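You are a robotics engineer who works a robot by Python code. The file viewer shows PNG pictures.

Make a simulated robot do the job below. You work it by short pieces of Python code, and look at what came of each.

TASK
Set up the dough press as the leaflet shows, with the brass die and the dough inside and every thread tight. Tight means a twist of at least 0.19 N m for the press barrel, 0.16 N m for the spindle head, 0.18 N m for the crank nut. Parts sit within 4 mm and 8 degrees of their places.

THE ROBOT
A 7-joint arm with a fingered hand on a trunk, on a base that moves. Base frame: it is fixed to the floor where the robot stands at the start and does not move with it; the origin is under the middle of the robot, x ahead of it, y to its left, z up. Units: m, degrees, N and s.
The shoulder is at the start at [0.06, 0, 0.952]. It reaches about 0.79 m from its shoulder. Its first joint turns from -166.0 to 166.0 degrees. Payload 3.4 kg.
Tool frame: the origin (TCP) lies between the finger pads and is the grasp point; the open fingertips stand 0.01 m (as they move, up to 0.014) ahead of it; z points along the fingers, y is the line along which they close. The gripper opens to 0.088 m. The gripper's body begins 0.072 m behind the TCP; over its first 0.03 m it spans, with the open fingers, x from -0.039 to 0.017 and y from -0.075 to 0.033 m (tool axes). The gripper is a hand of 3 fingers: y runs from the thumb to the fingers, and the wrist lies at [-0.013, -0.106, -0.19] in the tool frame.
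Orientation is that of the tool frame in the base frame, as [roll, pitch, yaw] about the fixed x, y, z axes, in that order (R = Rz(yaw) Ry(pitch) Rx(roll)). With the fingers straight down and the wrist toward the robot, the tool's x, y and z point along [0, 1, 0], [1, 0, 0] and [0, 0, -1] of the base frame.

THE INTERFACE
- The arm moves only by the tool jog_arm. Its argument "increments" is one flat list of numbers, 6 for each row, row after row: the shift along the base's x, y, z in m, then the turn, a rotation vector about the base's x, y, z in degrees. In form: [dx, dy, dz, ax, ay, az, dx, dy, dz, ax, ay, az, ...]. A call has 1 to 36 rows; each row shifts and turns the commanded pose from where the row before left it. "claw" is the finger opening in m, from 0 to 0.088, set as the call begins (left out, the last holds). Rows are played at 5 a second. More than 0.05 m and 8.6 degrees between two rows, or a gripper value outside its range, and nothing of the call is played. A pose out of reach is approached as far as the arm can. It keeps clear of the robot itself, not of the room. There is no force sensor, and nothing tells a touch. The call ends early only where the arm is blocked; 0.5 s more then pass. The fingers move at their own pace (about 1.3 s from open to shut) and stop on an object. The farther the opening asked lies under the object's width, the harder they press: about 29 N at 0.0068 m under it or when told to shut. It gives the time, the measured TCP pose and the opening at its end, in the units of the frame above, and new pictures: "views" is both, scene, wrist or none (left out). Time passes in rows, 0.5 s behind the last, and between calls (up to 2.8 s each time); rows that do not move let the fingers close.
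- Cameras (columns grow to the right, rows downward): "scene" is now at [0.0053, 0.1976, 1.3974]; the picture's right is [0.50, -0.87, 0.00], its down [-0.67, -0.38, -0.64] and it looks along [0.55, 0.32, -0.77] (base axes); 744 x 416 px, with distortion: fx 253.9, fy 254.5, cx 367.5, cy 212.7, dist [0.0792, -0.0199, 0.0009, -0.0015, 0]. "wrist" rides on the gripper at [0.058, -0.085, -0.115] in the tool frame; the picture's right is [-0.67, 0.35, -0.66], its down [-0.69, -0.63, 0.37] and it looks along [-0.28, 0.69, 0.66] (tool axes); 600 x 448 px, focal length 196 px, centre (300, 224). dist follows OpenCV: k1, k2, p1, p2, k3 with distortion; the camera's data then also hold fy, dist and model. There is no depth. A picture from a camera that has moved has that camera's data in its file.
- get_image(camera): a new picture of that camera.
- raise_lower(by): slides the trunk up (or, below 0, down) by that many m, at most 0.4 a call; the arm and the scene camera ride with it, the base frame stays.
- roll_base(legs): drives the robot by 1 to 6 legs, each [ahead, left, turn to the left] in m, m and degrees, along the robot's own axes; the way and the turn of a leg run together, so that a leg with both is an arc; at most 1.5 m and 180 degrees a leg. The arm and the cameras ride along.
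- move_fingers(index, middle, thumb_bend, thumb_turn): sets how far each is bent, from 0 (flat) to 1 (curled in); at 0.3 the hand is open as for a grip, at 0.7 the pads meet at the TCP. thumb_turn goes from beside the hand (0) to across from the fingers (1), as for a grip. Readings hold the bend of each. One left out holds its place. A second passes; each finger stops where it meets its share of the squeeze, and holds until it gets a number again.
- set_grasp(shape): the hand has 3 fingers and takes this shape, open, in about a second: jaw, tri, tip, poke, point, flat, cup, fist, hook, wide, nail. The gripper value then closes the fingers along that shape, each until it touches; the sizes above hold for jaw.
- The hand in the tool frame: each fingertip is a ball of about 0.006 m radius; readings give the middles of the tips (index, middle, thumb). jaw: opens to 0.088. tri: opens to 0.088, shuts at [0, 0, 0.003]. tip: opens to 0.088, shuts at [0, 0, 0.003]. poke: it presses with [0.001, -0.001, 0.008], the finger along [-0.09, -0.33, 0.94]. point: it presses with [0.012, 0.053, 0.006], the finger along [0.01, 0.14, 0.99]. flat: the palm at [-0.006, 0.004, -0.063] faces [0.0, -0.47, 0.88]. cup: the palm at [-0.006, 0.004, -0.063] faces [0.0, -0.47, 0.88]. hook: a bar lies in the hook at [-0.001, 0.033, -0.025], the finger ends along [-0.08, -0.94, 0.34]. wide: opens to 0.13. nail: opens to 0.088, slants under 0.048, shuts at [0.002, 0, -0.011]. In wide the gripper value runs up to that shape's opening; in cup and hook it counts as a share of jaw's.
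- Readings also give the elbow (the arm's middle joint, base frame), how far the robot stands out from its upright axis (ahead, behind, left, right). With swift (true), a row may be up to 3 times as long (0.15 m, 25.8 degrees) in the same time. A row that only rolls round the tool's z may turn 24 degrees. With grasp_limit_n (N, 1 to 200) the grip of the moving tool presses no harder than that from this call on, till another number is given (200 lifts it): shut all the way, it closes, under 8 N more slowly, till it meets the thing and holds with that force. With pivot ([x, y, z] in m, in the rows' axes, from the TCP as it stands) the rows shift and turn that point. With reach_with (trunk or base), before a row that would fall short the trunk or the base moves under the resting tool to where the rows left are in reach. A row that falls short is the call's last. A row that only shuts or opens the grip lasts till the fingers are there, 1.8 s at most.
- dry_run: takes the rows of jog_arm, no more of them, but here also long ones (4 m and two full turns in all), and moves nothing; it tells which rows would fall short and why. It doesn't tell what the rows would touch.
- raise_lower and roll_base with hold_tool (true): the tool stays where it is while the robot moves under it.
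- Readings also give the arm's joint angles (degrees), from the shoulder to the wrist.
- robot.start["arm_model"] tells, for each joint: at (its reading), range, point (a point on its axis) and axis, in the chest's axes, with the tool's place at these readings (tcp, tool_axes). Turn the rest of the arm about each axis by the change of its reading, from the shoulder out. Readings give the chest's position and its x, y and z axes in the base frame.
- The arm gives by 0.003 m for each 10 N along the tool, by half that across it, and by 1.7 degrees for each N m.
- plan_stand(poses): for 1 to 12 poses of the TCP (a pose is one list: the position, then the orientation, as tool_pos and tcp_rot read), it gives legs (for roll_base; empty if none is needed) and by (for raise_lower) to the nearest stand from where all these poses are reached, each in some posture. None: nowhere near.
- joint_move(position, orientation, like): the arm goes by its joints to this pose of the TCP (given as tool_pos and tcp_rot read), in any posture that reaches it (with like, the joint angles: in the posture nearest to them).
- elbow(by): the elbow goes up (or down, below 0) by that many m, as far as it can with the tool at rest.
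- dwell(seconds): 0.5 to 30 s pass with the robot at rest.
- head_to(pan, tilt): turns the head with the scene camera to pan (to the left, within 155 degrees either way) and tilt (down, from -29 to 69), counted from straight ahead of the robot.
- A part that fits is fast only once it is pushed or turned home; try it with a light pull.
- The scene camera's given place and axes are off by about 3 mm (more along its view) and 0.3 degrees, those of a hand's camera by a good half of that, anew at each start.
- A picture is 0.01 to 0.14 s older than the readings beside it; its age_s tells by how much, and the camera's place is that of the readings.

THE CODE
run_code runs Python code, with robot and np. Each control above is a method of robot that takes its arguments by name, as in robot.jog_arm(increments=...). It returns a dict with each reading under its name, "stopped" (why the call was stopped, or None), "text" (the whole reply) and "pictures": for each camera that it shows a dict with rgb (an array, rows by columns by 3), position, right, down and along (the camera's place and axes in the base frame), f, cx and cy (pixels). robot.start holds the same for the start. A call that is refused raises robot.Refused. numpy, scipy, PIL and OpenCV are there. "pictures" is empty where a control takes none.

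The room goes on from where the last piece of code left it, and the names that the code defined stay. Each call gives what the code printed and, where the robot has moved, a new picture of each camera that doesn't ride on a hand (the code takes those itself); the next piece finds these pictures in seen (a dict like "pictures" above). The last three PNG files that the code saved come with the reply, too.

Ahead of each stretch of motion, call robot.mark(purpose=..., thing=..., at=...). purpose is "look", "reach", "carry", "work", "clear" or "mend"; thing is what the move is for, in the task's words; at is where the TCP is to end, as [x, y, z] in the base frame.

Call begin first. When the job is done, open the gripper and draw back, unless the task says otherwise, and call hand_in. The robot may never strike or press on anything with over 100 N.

Request:
begin()

```text
The code runs in /workdir/runs/start0.
time: 0.0
tool_pos: [0.1272, 0.3441, 1.092]
tcp_rot: [180.0, 0.1, 89.9]
width: 0.0874
shape: jaw
bend: [0.3, 0.3, 0.3, 0.97]
fingertips: [[0.0045, 0.0491, 0.0017], [-0.0093, 0.05, 0.0027], [0.0005, -0.0498, 0.0014]]
joint angles: [-92.6, -1.4, 3.9, 84.7, -37.2, 99.2, 91.2]
elbow: [0.0583, 0.0305, 1.2152]
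trunk travel left (down, up): [-0.425, 0.165]
robot x, y, heading: [-0.0012, 0.0039, -0.1]
stands out: [0.245, 0.245, 0.421, 0.236]
chest position: [-0.0017, 0.0009, 0.9514]
chest axes: [[1.0, 0.0, 0.0009], [0.0, 1.0, -0.001], [-0.0009, 0.001, 1.0]]
head pan, tilt: [29.8, 50.3]
at 0 s; pictures: scene
```

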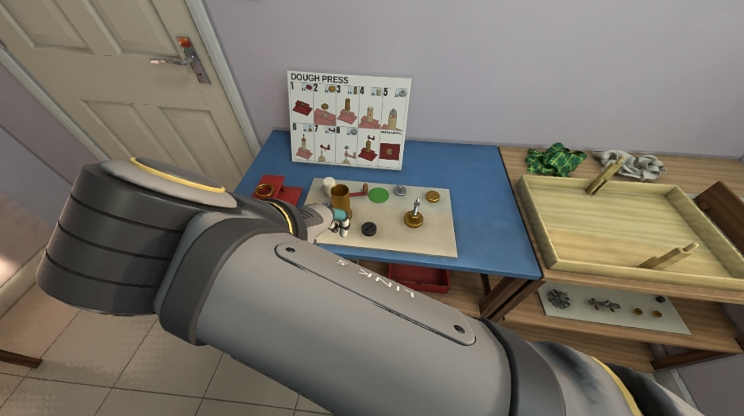

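```python
from PIL import Image
import cv2, json
print({k:v for k,v in robot.start.items() if k not in ('pictures','text')})
s=robot.get_image(camera='scene')
print(s.keys())
p=s['pictures']['scene']
print({k:v for k,v in p.items() if k!='rgb'})
im=Image.fromarray(p['rgb'])
im.crop((230,55,480,275)).resize((1500,1320),Image.LANCZOS).save('a.png')
w=robot.get_image(camera='wrist')['pictures']['wrist']
print({k:v for k,v in w.items() if k!='rgb'})
Image.fromarray(w['rgb']).resize((1200,896),Image.LANCZOS).save('w.png')
```

```text
{'stopped': None, 'time': 0.0, 'tool_pos': [0.1272, 0.3441, 1.092], 'tcp_rot': [180.0, 0.1, 89.9], 'width': 0.0874, 'shape': 'jaw', 'bend': [0.3, 0.3, 0.3, 0.97], 'fingertips': [[0.0045, 0.0491, 0.0017], [-0.0093, 0.05, 0.0027], [0.0005, -0.0498, 0.0014]], 'joint angles': [-92.6, -1.4, 3.9, 84.7, -37.2, 99.2, 91.2], 'elbow': [0.0583, 0.0305, 1.2152], 'trunk travel left (down, up)': [-0.425, 0.165], 'robot x, y, heading': [-0.0012, 0.0039, -0.1], 'stands out': [0.245, 0.245, 0.421, 0.236], 'chest position': [-0.0017, 0.0009, 0.9514], 'chest axes': [[1.0, 0.0, 0.0009], [0.0, 1.0, -0.001], [-0.0009, 0.001, 1.0]], 'head pan, tilt': [29.8, 50.3], 'arm_model': {'at': [-92.58, -1.36, 3.9, 84.72, -37.18, 99.19, 91.16], 'range': [[-164.0, 164.0], [-84.0, 118.0], [-147.0, 147.0], [2.0, 147.0], [-164.0, 164.0], [-115.0, 115.0], [-172.0, 172.0]], 'point': [[0.0607, -0.0008, -0.1532], [0.0609, -0.001, 0.0003], [0.061, -0.0029, 0.0784], [0.0575, 0.0266, 0.2614], [0.0468, 0.1207, 0.3071], [0.0232, 0.3292, 0.3317], [0.0652, 0.3292, 0.2757]], 'axis': [[-0.0009, 0.001, -1.0], [-0.999, -0.0449, 0.0009], [0.002, -0.0248, 0.9997], [-0.9936, -0.1128, -0.0008], [-0.1121, 0.9868, 0.1167], [-0.7991, -0.0197, -0.6009], [0.601, 0.0008, -0.7993]], 'slides': [False, False,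 False, False, False, False, False], 'tcp': [0.1289, 0.342, 0.1418], 'tool_axes': [[-0.0001, 1.0, 0.001], [1.0, 0.0001, -0.0011], [-0.0011, 0.001, -1.0]]}}
dict_keys(['stopped', 'text', 'taken', 'pictures'])
{'position': array([0.0053, 0.1976, 1.3974]), 'right': array([ 0.4976, -0.8674,  0.0013]), 'down': array([-0.6669, -0.3835, -0.6389]), 'along': array([ 0.5547,  0.317 , -0.7693]), 'f': 253.9, 'cx': 367.5, 'cy': 212.7, 'fy': 254.5, 'dist': array([ 0.0792, -0.0199,  0.0009, -0.0015,  0.    ]), 'model': 'radial', 'age_s': 0.114}
{'position': array([0.0425, 0.402 , 1.2079]), 'right': array([ 0.3467, -0.6705,  0.6559]), 'down': array([-0.6288, -0.685 , -0.3679]), 'along': array([ 0.696 , -0.285 , -0.6591]), 'f': 196.5, 'cx': 300.0, 'cy': 224.0, 'age_s': 0.098}
at 0 s; pictures: a.png, w.png
```

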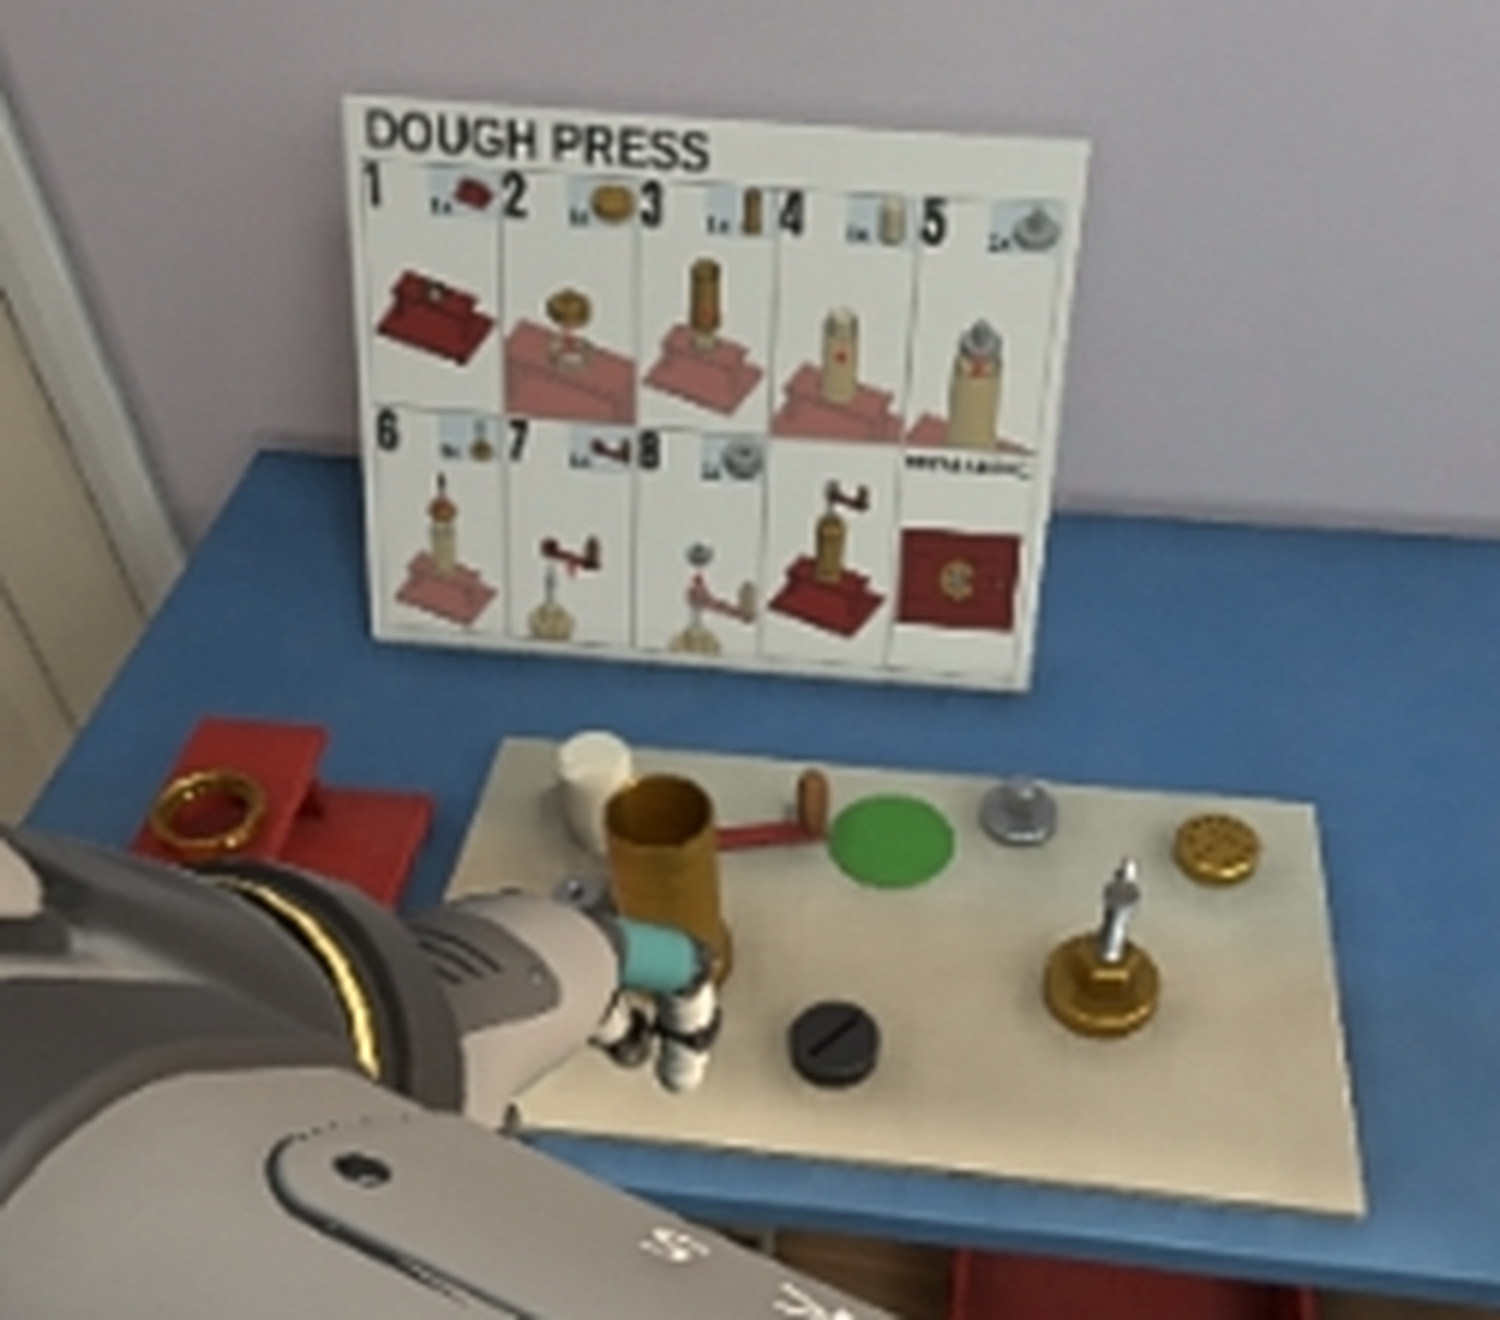

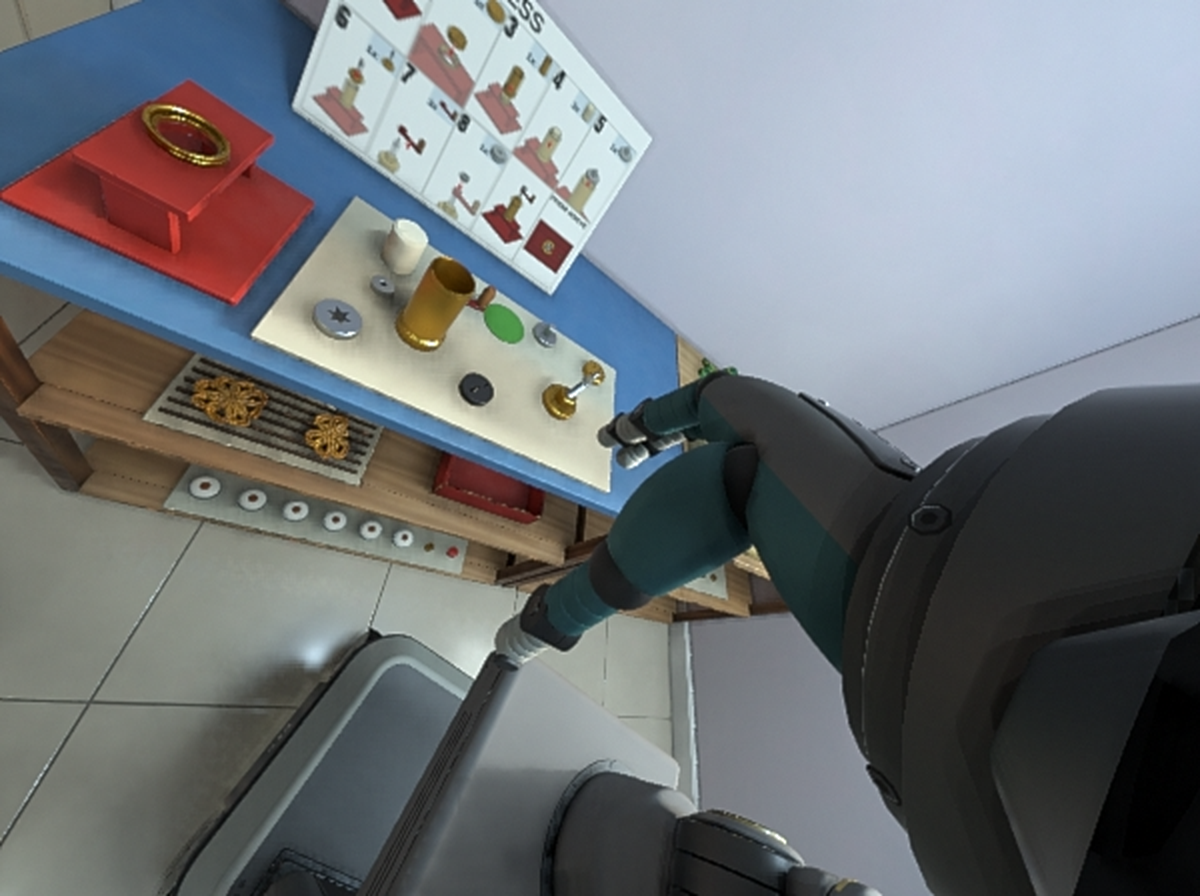

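```python
from scipy.spatial.transform import Rotation as Rot
S0=p; W0=w
def ray(c,u,v):
    fy=c.get('fy',c['f'])
    if 'dist' in c:
        K=np.array([[c['f'],0,c['cx']],[0,fy,c['cy']],[0,0,1]])
        x,y=cv2.undistortPoints(np.array([[[u,v]]],float),K,np.array(c['dist'],float))[0,0]
    else:
        x,y=(u-c['cx'])/c['f'],(v-c['cy'])/fy
    d=x*np.array(c['right'])+y*np.array(c['down'])+np.array(c['along'])
    return np.array(c['position']),d/np.linalg.norm(d)
def proj(c,P):
    P=np.atleast_2d(np.array(P,float))-c['position']
    X=np.stack([P@c['right'],P@c['down'],P@c['along']],1)
    x,y=X[:,0]/X[:,2],X[:,1]/X[:,2]
    if 'dist' in c:
        k1,k2,p1,p2,k3=c['dist']; r2=x*x+y*y
        k=1+k1*r2+k2*r2**2+k3*r2**3
        x,y=x*k+2*p1*x*y+p2*(r2+2*x*x), y*k+p1*(r2+2*y*y)+2*p2*x*y
    return np.stack([x*c['f']+c['cx'],y*c.get('fy',c['f'])+c['cy']],1)
def onz(c,u,v,z):
    o,d=ray(c,u,v); return o+d*(z-o[2])/d[2]
def tri(*obs):
    A=np.zeros((3,3));b=np.zeros(3);rs=[]
    for c,u,v in obs:
        o,d=ray(c,u,v);M=np.eye(3)-np.outer(d,d);A+=M;b+=M@o;rs.append((o,M))
    P=np.linalg.solve(A,b)
    return P,[round(float(np.linalg.norm(M@(P-o))),4) for o,M in rs]
def crop(c,box,s,name,grid=True,pts=None,step=10):
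    x0,y0,x1,y1=[int(b) for b in box]
    M=np.array([[s,0,-s*x0],[0,s,-s*y0]],float)
    a=cv2.warpAffine(np.ascontiguousarray(c['rgb']),M,(int((x1-x0)*s),int((y1-y0)*s)),flags=cv2.INTER_CUBIC)
    if grid:
        for x in range((x0//step+1)*step,x1,step):
            cv2.line(a,(int((x-x0)*s),0),(int((x-x0)*s),8),(255,255,0),1); cv2.putText(a,str(x),(int((x-x0)*s)-12,20),0,0.4,(255,255,0),1)
        for y in range((y0//step+1)*step,y1,step):
            cv2.line(a,(0,int((y-y0)*s)),(8,int((y-y0)*s)),(255,255,0),1); cv2.putText(a,str(y),(10,int((y-y0)*s)+4),0,0.4,(255,255,0),1)
    if pts is not None:
        for u,v in pts:
            cv2.circle(a,(int(round((u-x0)*s)),int(round((v-y0)*s))),1,(255,0,255),-1)
    if name: Image.fromarray(a).save(name)
    return a
np.set_printoptions(precision=4,suppress=True,linewidth=160)
def sa(x,y): return (S0,230+(x+.5)/6-.5,55+(y+.5)/6-.5)
def wa(x,y): return (W0,(x+.5)/2-.5,(y+.5)/2-.5)
for n,a,b in [('mat fr',(1365,1215),(610,491)),('mat bl',(504,739),(357,197)),('black',(833,1038),(477,387)),('green',(892,840),(504,323)),('brass die',(1216,843),(594,372)),('ring',(208,808),(186,133)),('barrel top',(660,810),(453,276)),('dough top',(595,758),(409,234)),('leaf bl',(372,638),(293,105)),('leaf br',(1030,690),(552,294)),('leaf tr',(1090,142),(653,138)),('stand br',(432,797),(314,205)),('st top br',(325,729),(274,137)),('st top bl',(203,720),(189,81))]:
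    print(n,*tri(sa(*a),wa(*b)))
crop(W0,(130,0,340,160),7,'w.png')
crop(W0,(110,90,320,250),7,'w2.png')
```

```text
mat fr [0.4462 0.1615 0.7706] [0.003, 0.003]
mat bl [0.4832 0.6858 0.7942] [0.0003, 0.0003]
black [0.3975 0.4186 0.7879] [0.0012, 0.0012]
green [0.5413 0.4622 0.7756] [0.0005, 0.0005]
brass die [0.6226 0.302  0.7813] [0.0005, 0.0005]
ring [0.3181 0.7234 0.8608] [0.0013, 0.0013]
barrel top [0.4075 0.5182 0.8861] [0.0006, 0.0006]
dough top [0.4667 0.605  0.8298] [0.001, 0.001]
leaf bl [0.512  0.806  0.7981] [0.0001, 0.0001]
leaf br [0.6992 0.4504 0.7728] [0.0009, 0.0009]
leaf tr [0.835  0.5085 1.0282] [0.0001, 0.0001]
stand br [0.4265 0.6923 0.7906] [0.0018, 0.0018]
st top br [0.393  0.7178 0.8562] [0.0013, 0.0013]
st top bl [0.3673 0.7758 0.8558] [0.0015, 0.0015]
at 0 s; pictures: w.png, w2.png
```

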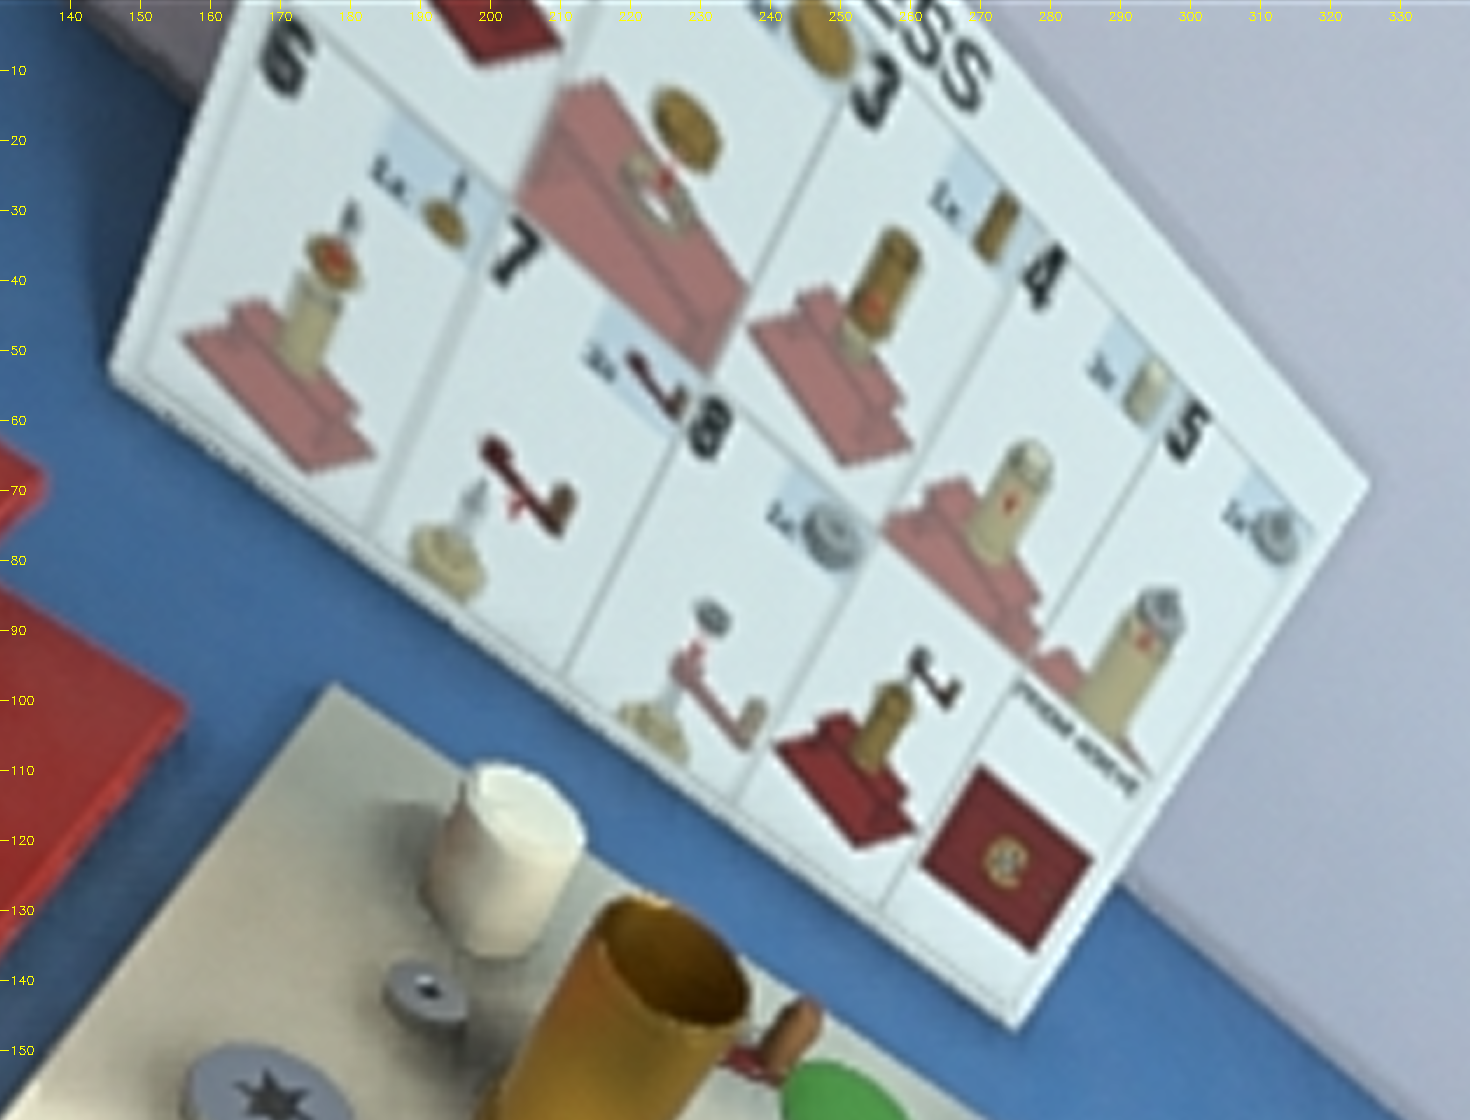

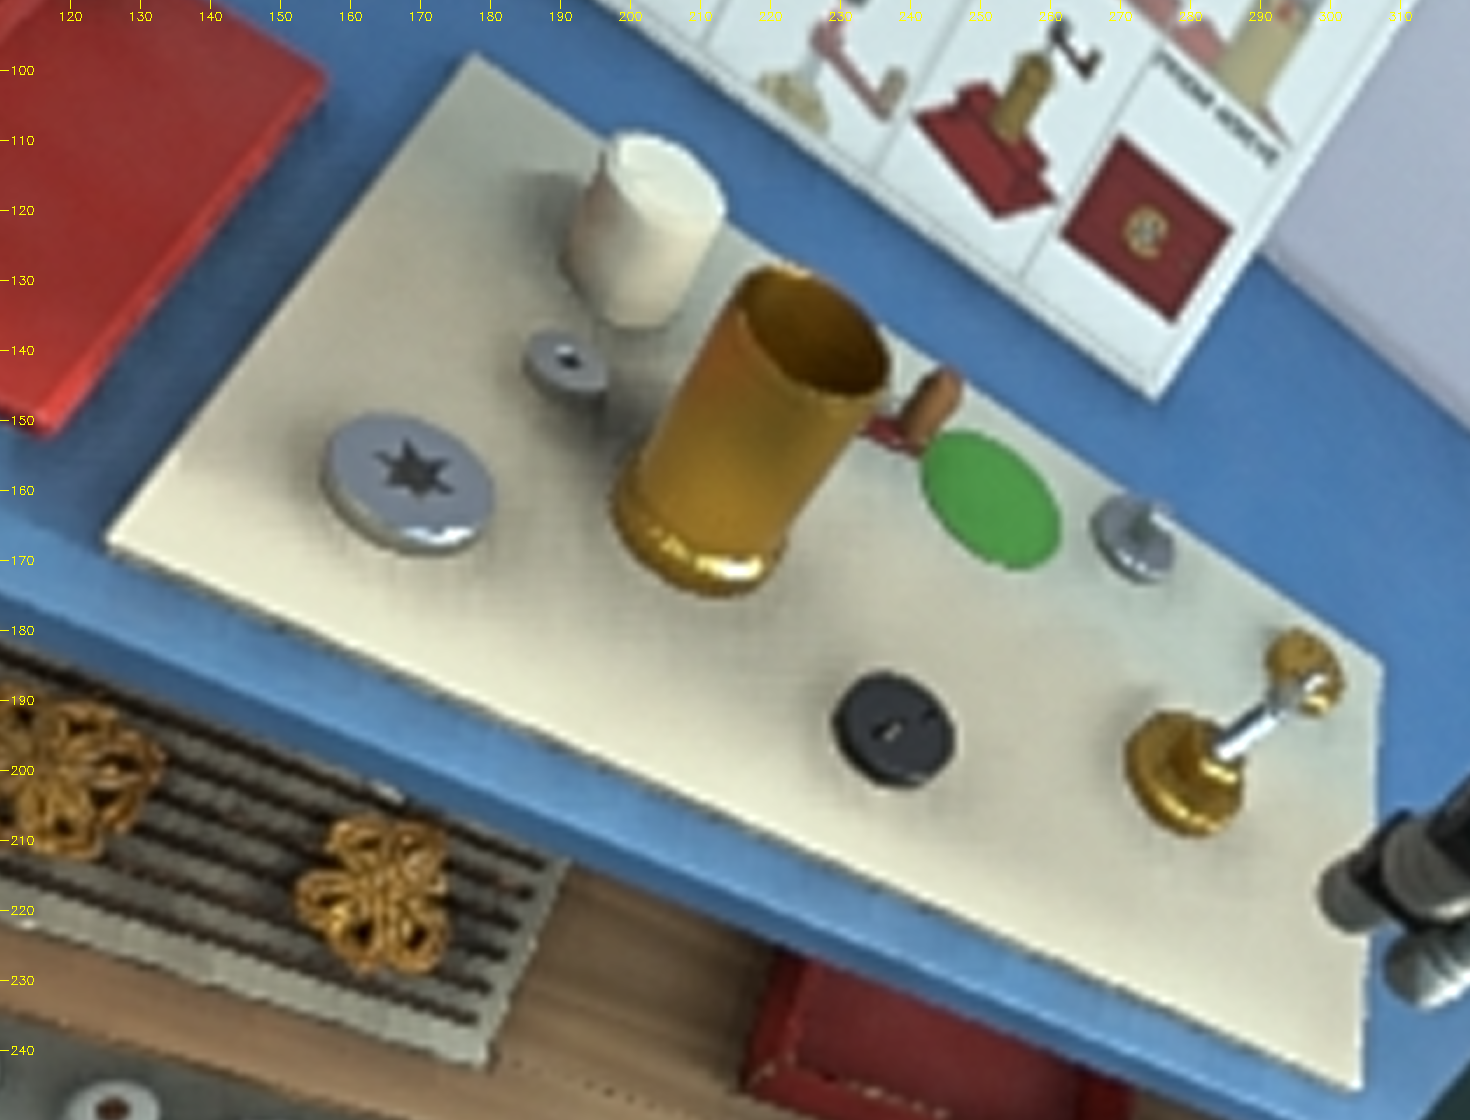

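```python
def ortho(c,z,ctr,half,res,ang=0):
    # image up = direction ang, image left = ang+90
    a=np.radians(ang);U=np.array([np.cos(a),np.sin(a),0]);V=np.array([-np.sin(a),np.cos(a),0])
    nx,ny=int(2*half[0]/res),int(2*half[1]/res)
    jj,ii=np.meshgrid(np.arange(nx),np.arange(ny))
    P=np.array([ctr[0],ctr[1],z])+(ny/2-ii)[...,None]*res*U+(nx/2-jj)[...,None]*res*V
    uv=proj(c,P.reshape(-1,3)).reshape(ny,nx,2).astype(np.float32)
    return cv2.remap(np.ascontiguousarray(c['rgb']),uv[...,0],uv[...,1],cv2.INTER_CUBIC)
for z in (0.77,0.78,0.79):
    print(z)
    for n,a in [('mat fr',sa(1365,1215)),('mat br',sa(1313,805)),('mat bl',sa(504,739)),('mat fr',wa(610,491)),('mat br',wa(615,371)),('mat bl',wa(357,197)),('mat fl',wa(251,334))]:
        print(n,onz(*a,z))
a=ortho(S0,0.78,(0.45,0.5),(0.55,0.3),0.0008,30);b=ortho(W0,0.78,(0.45,0.5),(0.55,0.3),0.0008,30)
Image.fromarray(np.vstack([a,b])).save('a.png')
```

```text
0.77
mat fr [0.4432 0.1604 0.77  ]
mat br [0.6906 0.2669 0.77  ]
mat bl [0.5026 0.7057 0.77  ]
mat fr [0.4505 0.1614 0.77  ]
mat br [0.691 0.266 0.77 ]
mat bl [0.5086 0.7021 0.77  ]
mat fl [0.2627 0.5991 0.77  ]
0.78
mat fr [0.4362 0.161  0.78  ]
mat br [0.6797 0.2658 0.78  ]
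mat bl [0.4947 0.6976 0.78  ]
mat fr [0.4412 0.1669 0.78  ]
mat br [0.6762 0.2691 0.78  ]
mat bl [0.498  0.6952 0.78  ]
mat fl [0.2577 0.5946 0.78  ]
0.79
mat fr [0.4293 0.1616 0.79  ]
mat br [0.6688 0.2647 0.79  ]
mat bl [0.4867 0.6895 0.79  ]
mat fr [0.4319 0.1724 0.79  ]
mat br [0.6614 0.2722 0.79  ]
mat bl [0.4874 0.6884 0.79  ]
mat fl [0.2527 0.5901 0.79  ]
at 0 s; pictures: a.png
```

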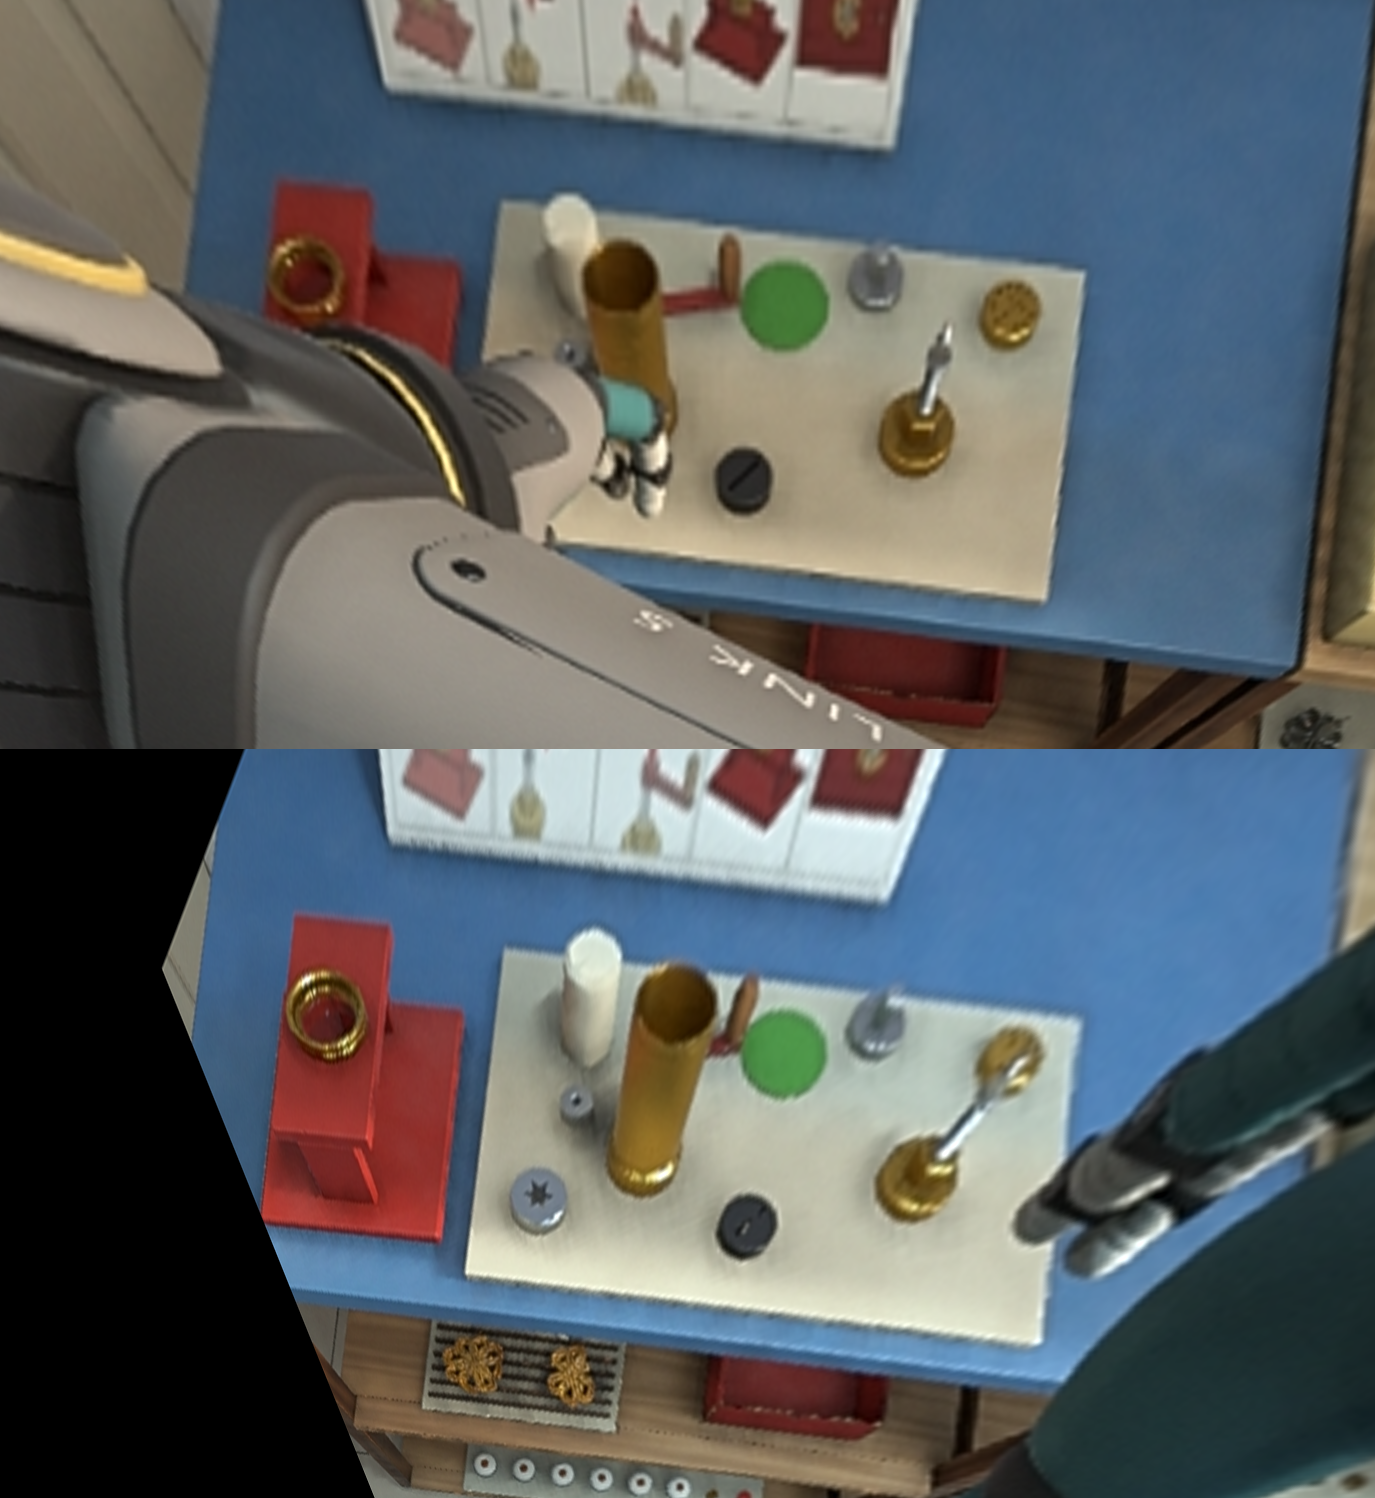

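```python
AM=robot.start['arm_model']
q0=np.array(AM['at']);PT=np.array(AM['point']);AX=np.array(AM['axis']);AX/=np.linalg.norm(AX,axis=1)[:,None];RG=np.array(AM['range'])
T0=np.array(AM['tcp']);R0=np.array(AM['tool_axes']).T
def fk(q):
    R=np.eye(3);t=np.zeros(3);ps=[];ax=[]
    for i in range(7):
        ps.append(R@PT[i]+t);ax.append(R@AX[i])
        Ri=Rot.from_rotvec(AX[i]*np.radians(q[i]-q0[i])).as_matrix()
        t=t+R@(PT[i]-Ri@PT[i]);R=R@Ri
    return R@T0+t,R@R0,np.array(ps),np.array(ax)
def ik(P,R,q,it=60,qn=None):
    q=np.array(q,float)
    for k in range(it):
        p,Rc,ps,ax=fk(q)
        e=np.r_[P-p,0.3*Rot.from_matrix(R@Rc.T).as_rotvec()]
        if np.linalg.norm(e)<2e-4 and k>2: return q,True
        J=np.vstack([np.cross(ax,p-ps).T,0.3*ax.T])
        m=np.minimum(q-RG[:,0],RG[:,1]-q)
        Wt=np.diag(np.clip(m/25,0.02,1))
        Jp=Wt@J.T@np.linalg.inv(J@Wt@J.T+1e-5*np.eye(6))
        dq=np.degrees(Jp@e)
        if k<3:
            g=-np.sign(q-RG.mean(1))*np.clip(25-m,0,25)*0.1
            dq+=(np.eye(7)-Jp@J)@g
        dq*=min(1,10/np.abs(dq).max())
        q=np.clip(q+dq,RG[:,0],RG[:,1])
    return q,False
def Rdown(psi):
    # fingers down; tool y (thumb->fingers) points along heading psi
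    a=np.radians(psi);y=np.array([np.cos(a),np.sin(a),0]);z=np.array([0,0,-1.]);return np.stack([np.cross(y,z),y,z],1)
print(fk(q0)[2])
TH=23.3;U=np.array([np.cos(np.radians(TH)),np.sin(np.radians(TH)),0]);V=np.array([-U[1],U[0],0])
print('spindle tip',tri(sa(1128,860),(W0,297.4,187.1)),'cap',onz(*sa(1101,990),0.79))
for ah,le in [(0.44,0.21),(0.44,0.1),(0.40,0.1),(0.44,0.0)]:
  for dz in (-0.1,0.0,0.1,0.2):
    P=np.array([ah,le,dz]);az=np.degrees(np.arctan2(le,ah-0.06))
    qs,ok=ik(P,Rdown(az),[-az,10,0,80,0,40,0],300)
    out=[]
    for sg in (1,-1):
        q=qs.copy();last=0
        for d in range(5,260,5):
            q,o=ik(P,Rdown(az+sg*d),q)
            if not o:break
            last=d
        out.append(sg*last)
    print(ah,le,dz,ok,qs.round(0),out)
```

```text
[[ 0.0607 -0.0008 -0.1532]
 [ 0.0609 -0.001   0.0003]
 [ 0.061  -0.0029  0.0784]
 [ 0.0575  0.0266  0.2614]
 [ 0.0468  0.1207  0.3071]
 [ 0.0232  0.3292  0.3317]
 [ 0.0652  0.3292  0.2757]]
spindle tip (array([0.5037, 0.3187, 0.8681]), [0.0012, 0.0012]) cap [0.4888 0.3144 0.79  ]
0.44 0.21 -0.1 True [-27.   6.  -0. 122.   4.  15.  -6.] [180, -175]
0.44 0.21 0.0 True [-28.  -2.  -1. 112.   2.  33.  -3.] [130, -135]
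0.44 0.21 0.1 True [-28.  -4.  -1.  95.   1.  52.  -2.] [105, -110]
0.44 0.21 0.2 True [-28.   2.  -1.  69.   1.  71.  -2.] [70, -80]
0.44 0.1 -0.1 True [-14.  -2.  -2. 132.   5.  13.  -7.] [205, -195]
0.44 0.1 0.0 True [-14. -11.  -1. 121.   2.  33.  -3.] [145, -150]
0.44 0.1 0.1 True [-13. -13.  -1. 104.   1.  52.  -3.] [115, -120]
0.44 0.1 0.2 True [-13.  -7.  -1.  80.   1.  71.  -2.] [85, -90]
0.4 0.1 -0.1 True [-17. -10.  -3. 140.   4.  13.  -7.] [215, -205]
0.4 0.1 0.0 True [-15. -20.  -1. 129.   2.  34.  -3.] [170, -165]
0.4 0.1 0.1 True [-15. -21.  -1. 111.   1.  53.  -3.] [125, -125]
0.4 0.1 0.2 True [-15. -15.  -1.  87.   1.  71.  -2.] [95, -95]
0.44 0.0 -0.1 True [  0.  -5.  -2. 134.   5.  13.  -7.] [210, -200]
0.44 0.0 0.0 True [  1. -14.  -1. 124.   2.  34.  -4.] [155, -155]
0.44 0.0 0.1 True [  1. -16.  -1. 107.   1.  52.  -3.] [120, -120]
0.44 0.0 0.2 True [  1. -10.  -1.  82.   1.  71.  -2.] [90, -95]
at 0 s; pictures: none, as the robot has not moved
```

```python
tgt=0.135*U+0.36*V
D=tgt[:2]-np.array([-0.0012,0.0039]);th=np.radians(TH+0.1)
c,s_=np.cos(-th/2),np.sin(-th/2)
leg=np.array([[c,-s_],[s_,c]])@D/(np.sin(th/2)/(th/2))
print(tgt,leg)
robot.mark(purpose='reach',thing='brass die',at=[0.62,0.30,0.80])
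r=robot.roll_base(legs=[[float(leg[0]),float(leg[1]),TH+0.1]])
print(r['text'])
S1=r['pictures']['scene']
W1=robot.get_image(camera='wrist')['pictures']['wrist']
Image.fromarray(W1['rgb']).resize((1500,1120),Image.LANCZOS).save('w.png')
```

```text
[-0.0184  0.384   0.    ] [0.0607 0.3784]
time: 2.5
tool_pos: [-0.0333, 0.747, 1.0931]
tcp_rot: [179.9, 0.1, 113.2]
width: 0.0875
shape: jaw
bend: [0.3, 0.3, 0.3, 0.97]
fingertips: [[0.0045, 0.0491, 0.0017], [-0.0093, 0.05, 0.0027], [0.0005, -0.0498, 0.0014]]
joint angles: [-92.6, -1.6, 3.9, 84.9, -37.2, 99.3, 91.1]
elbow: [0.0269, 0.4283, 1.2157]
trunk travel left (down, up): [-0.425, 0.165]
robot x, y, heading: [-0.0162, 0.3815, 23.1]
stands out: [0.261, 0.258, 0.42, 0.264]
chest position: [-0.0156, 0.3821, 0.9513]
chest axes: [[0.9194, 0.3934, 0.001], [-0.3934, 0.9194, -0.0005], [-0.0011, 0.0, 1.0]]
head pan, tilt: [29.8, 50.3]
at 2 s; pictures: scene, w.png
```

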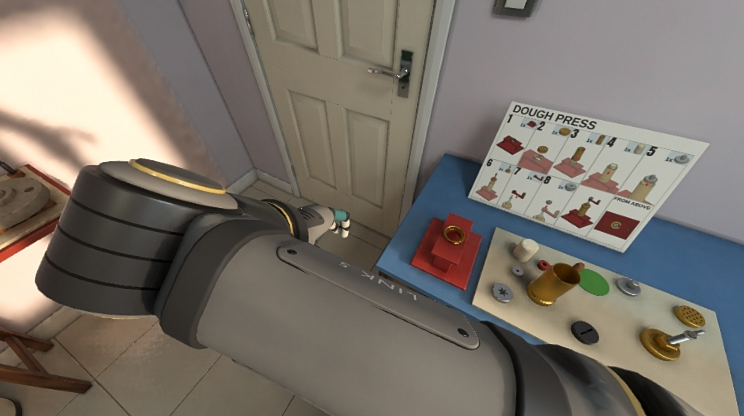

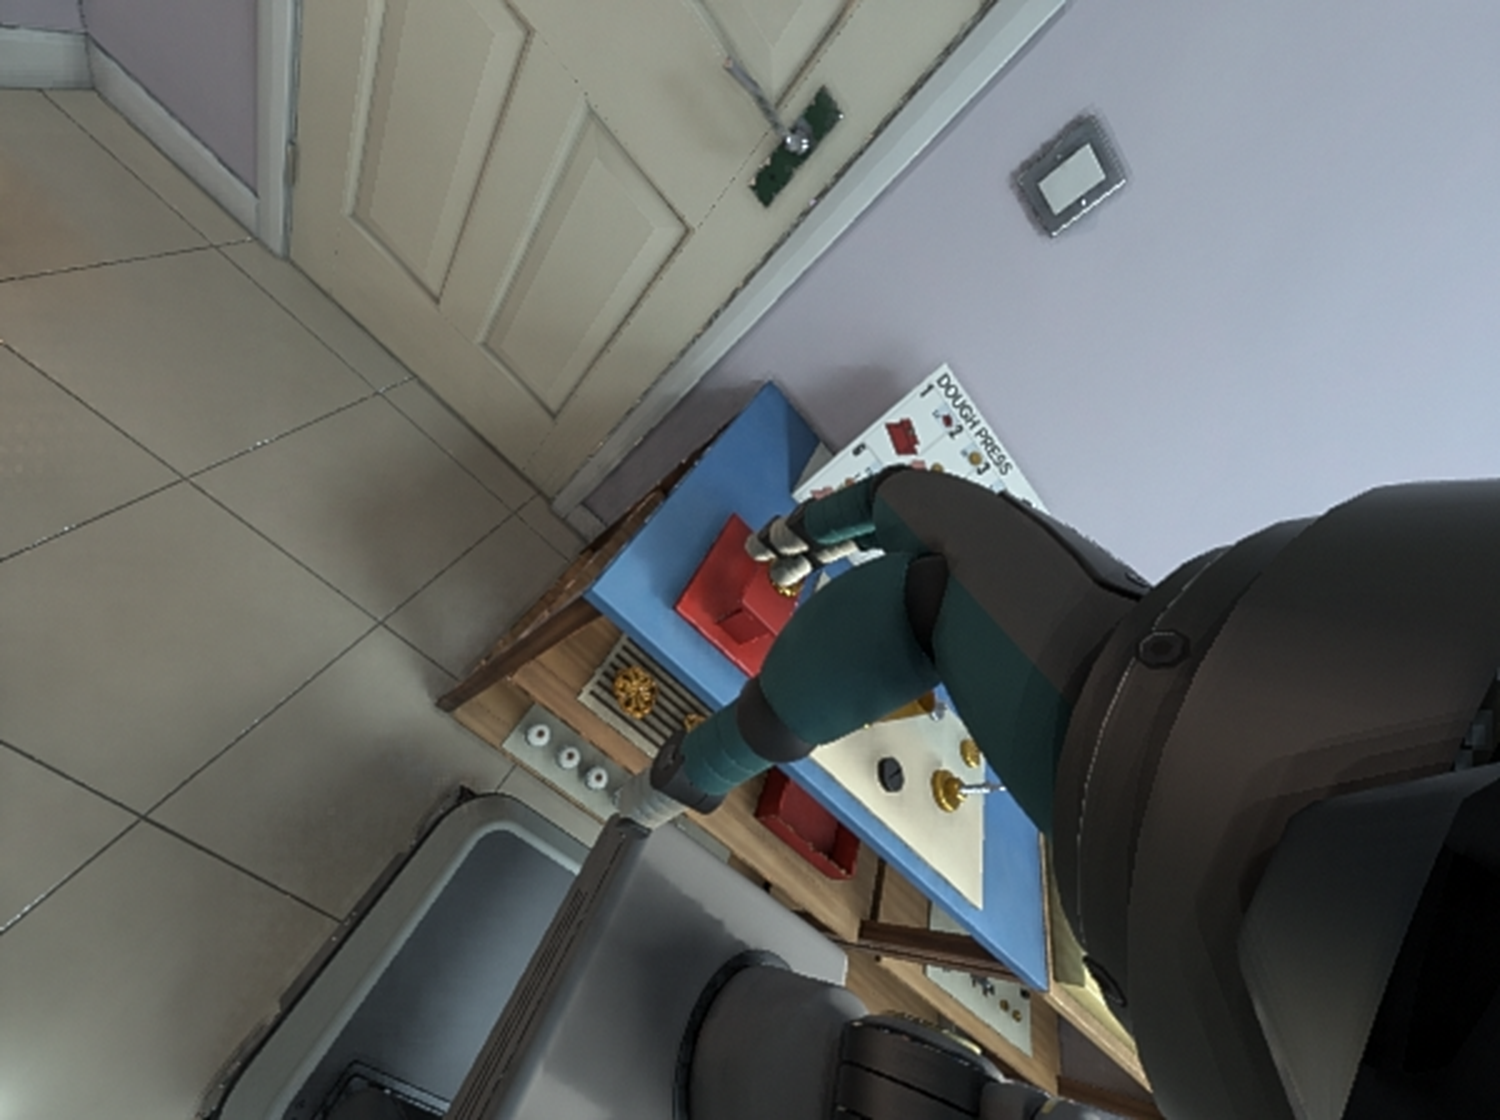

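```python
print({k:v for k,v in S1.items() if k!='rgb'})
crop(S1,(460,95,715,260),6,'a.png')
crop(S1,(400,205,620,320),7,'b.png')
crop(S1,(560,260,720,370),9,'c.png')
```

```text
{'position': array([-0.0882,  0.5652,  1.3975]), 'right': array([ 0.7987, -0.6018,  0.0009]), 'down': array([-0.4623, -0.6146, -0.6392]), 'along': array([ 0.3852,  0.5101, -0.7691]), 'f': 253.9, 'cx': 367.5, 'cy': 212.7, 'fy': 254.5, 'dist': array([ 0.0792, -0.0199,  0.0009, -0.0015,  0.    ]), 'model': 'radial', 'age_s': 0.101}
at 2 s; pictures: a.png, b.png, c.png
```

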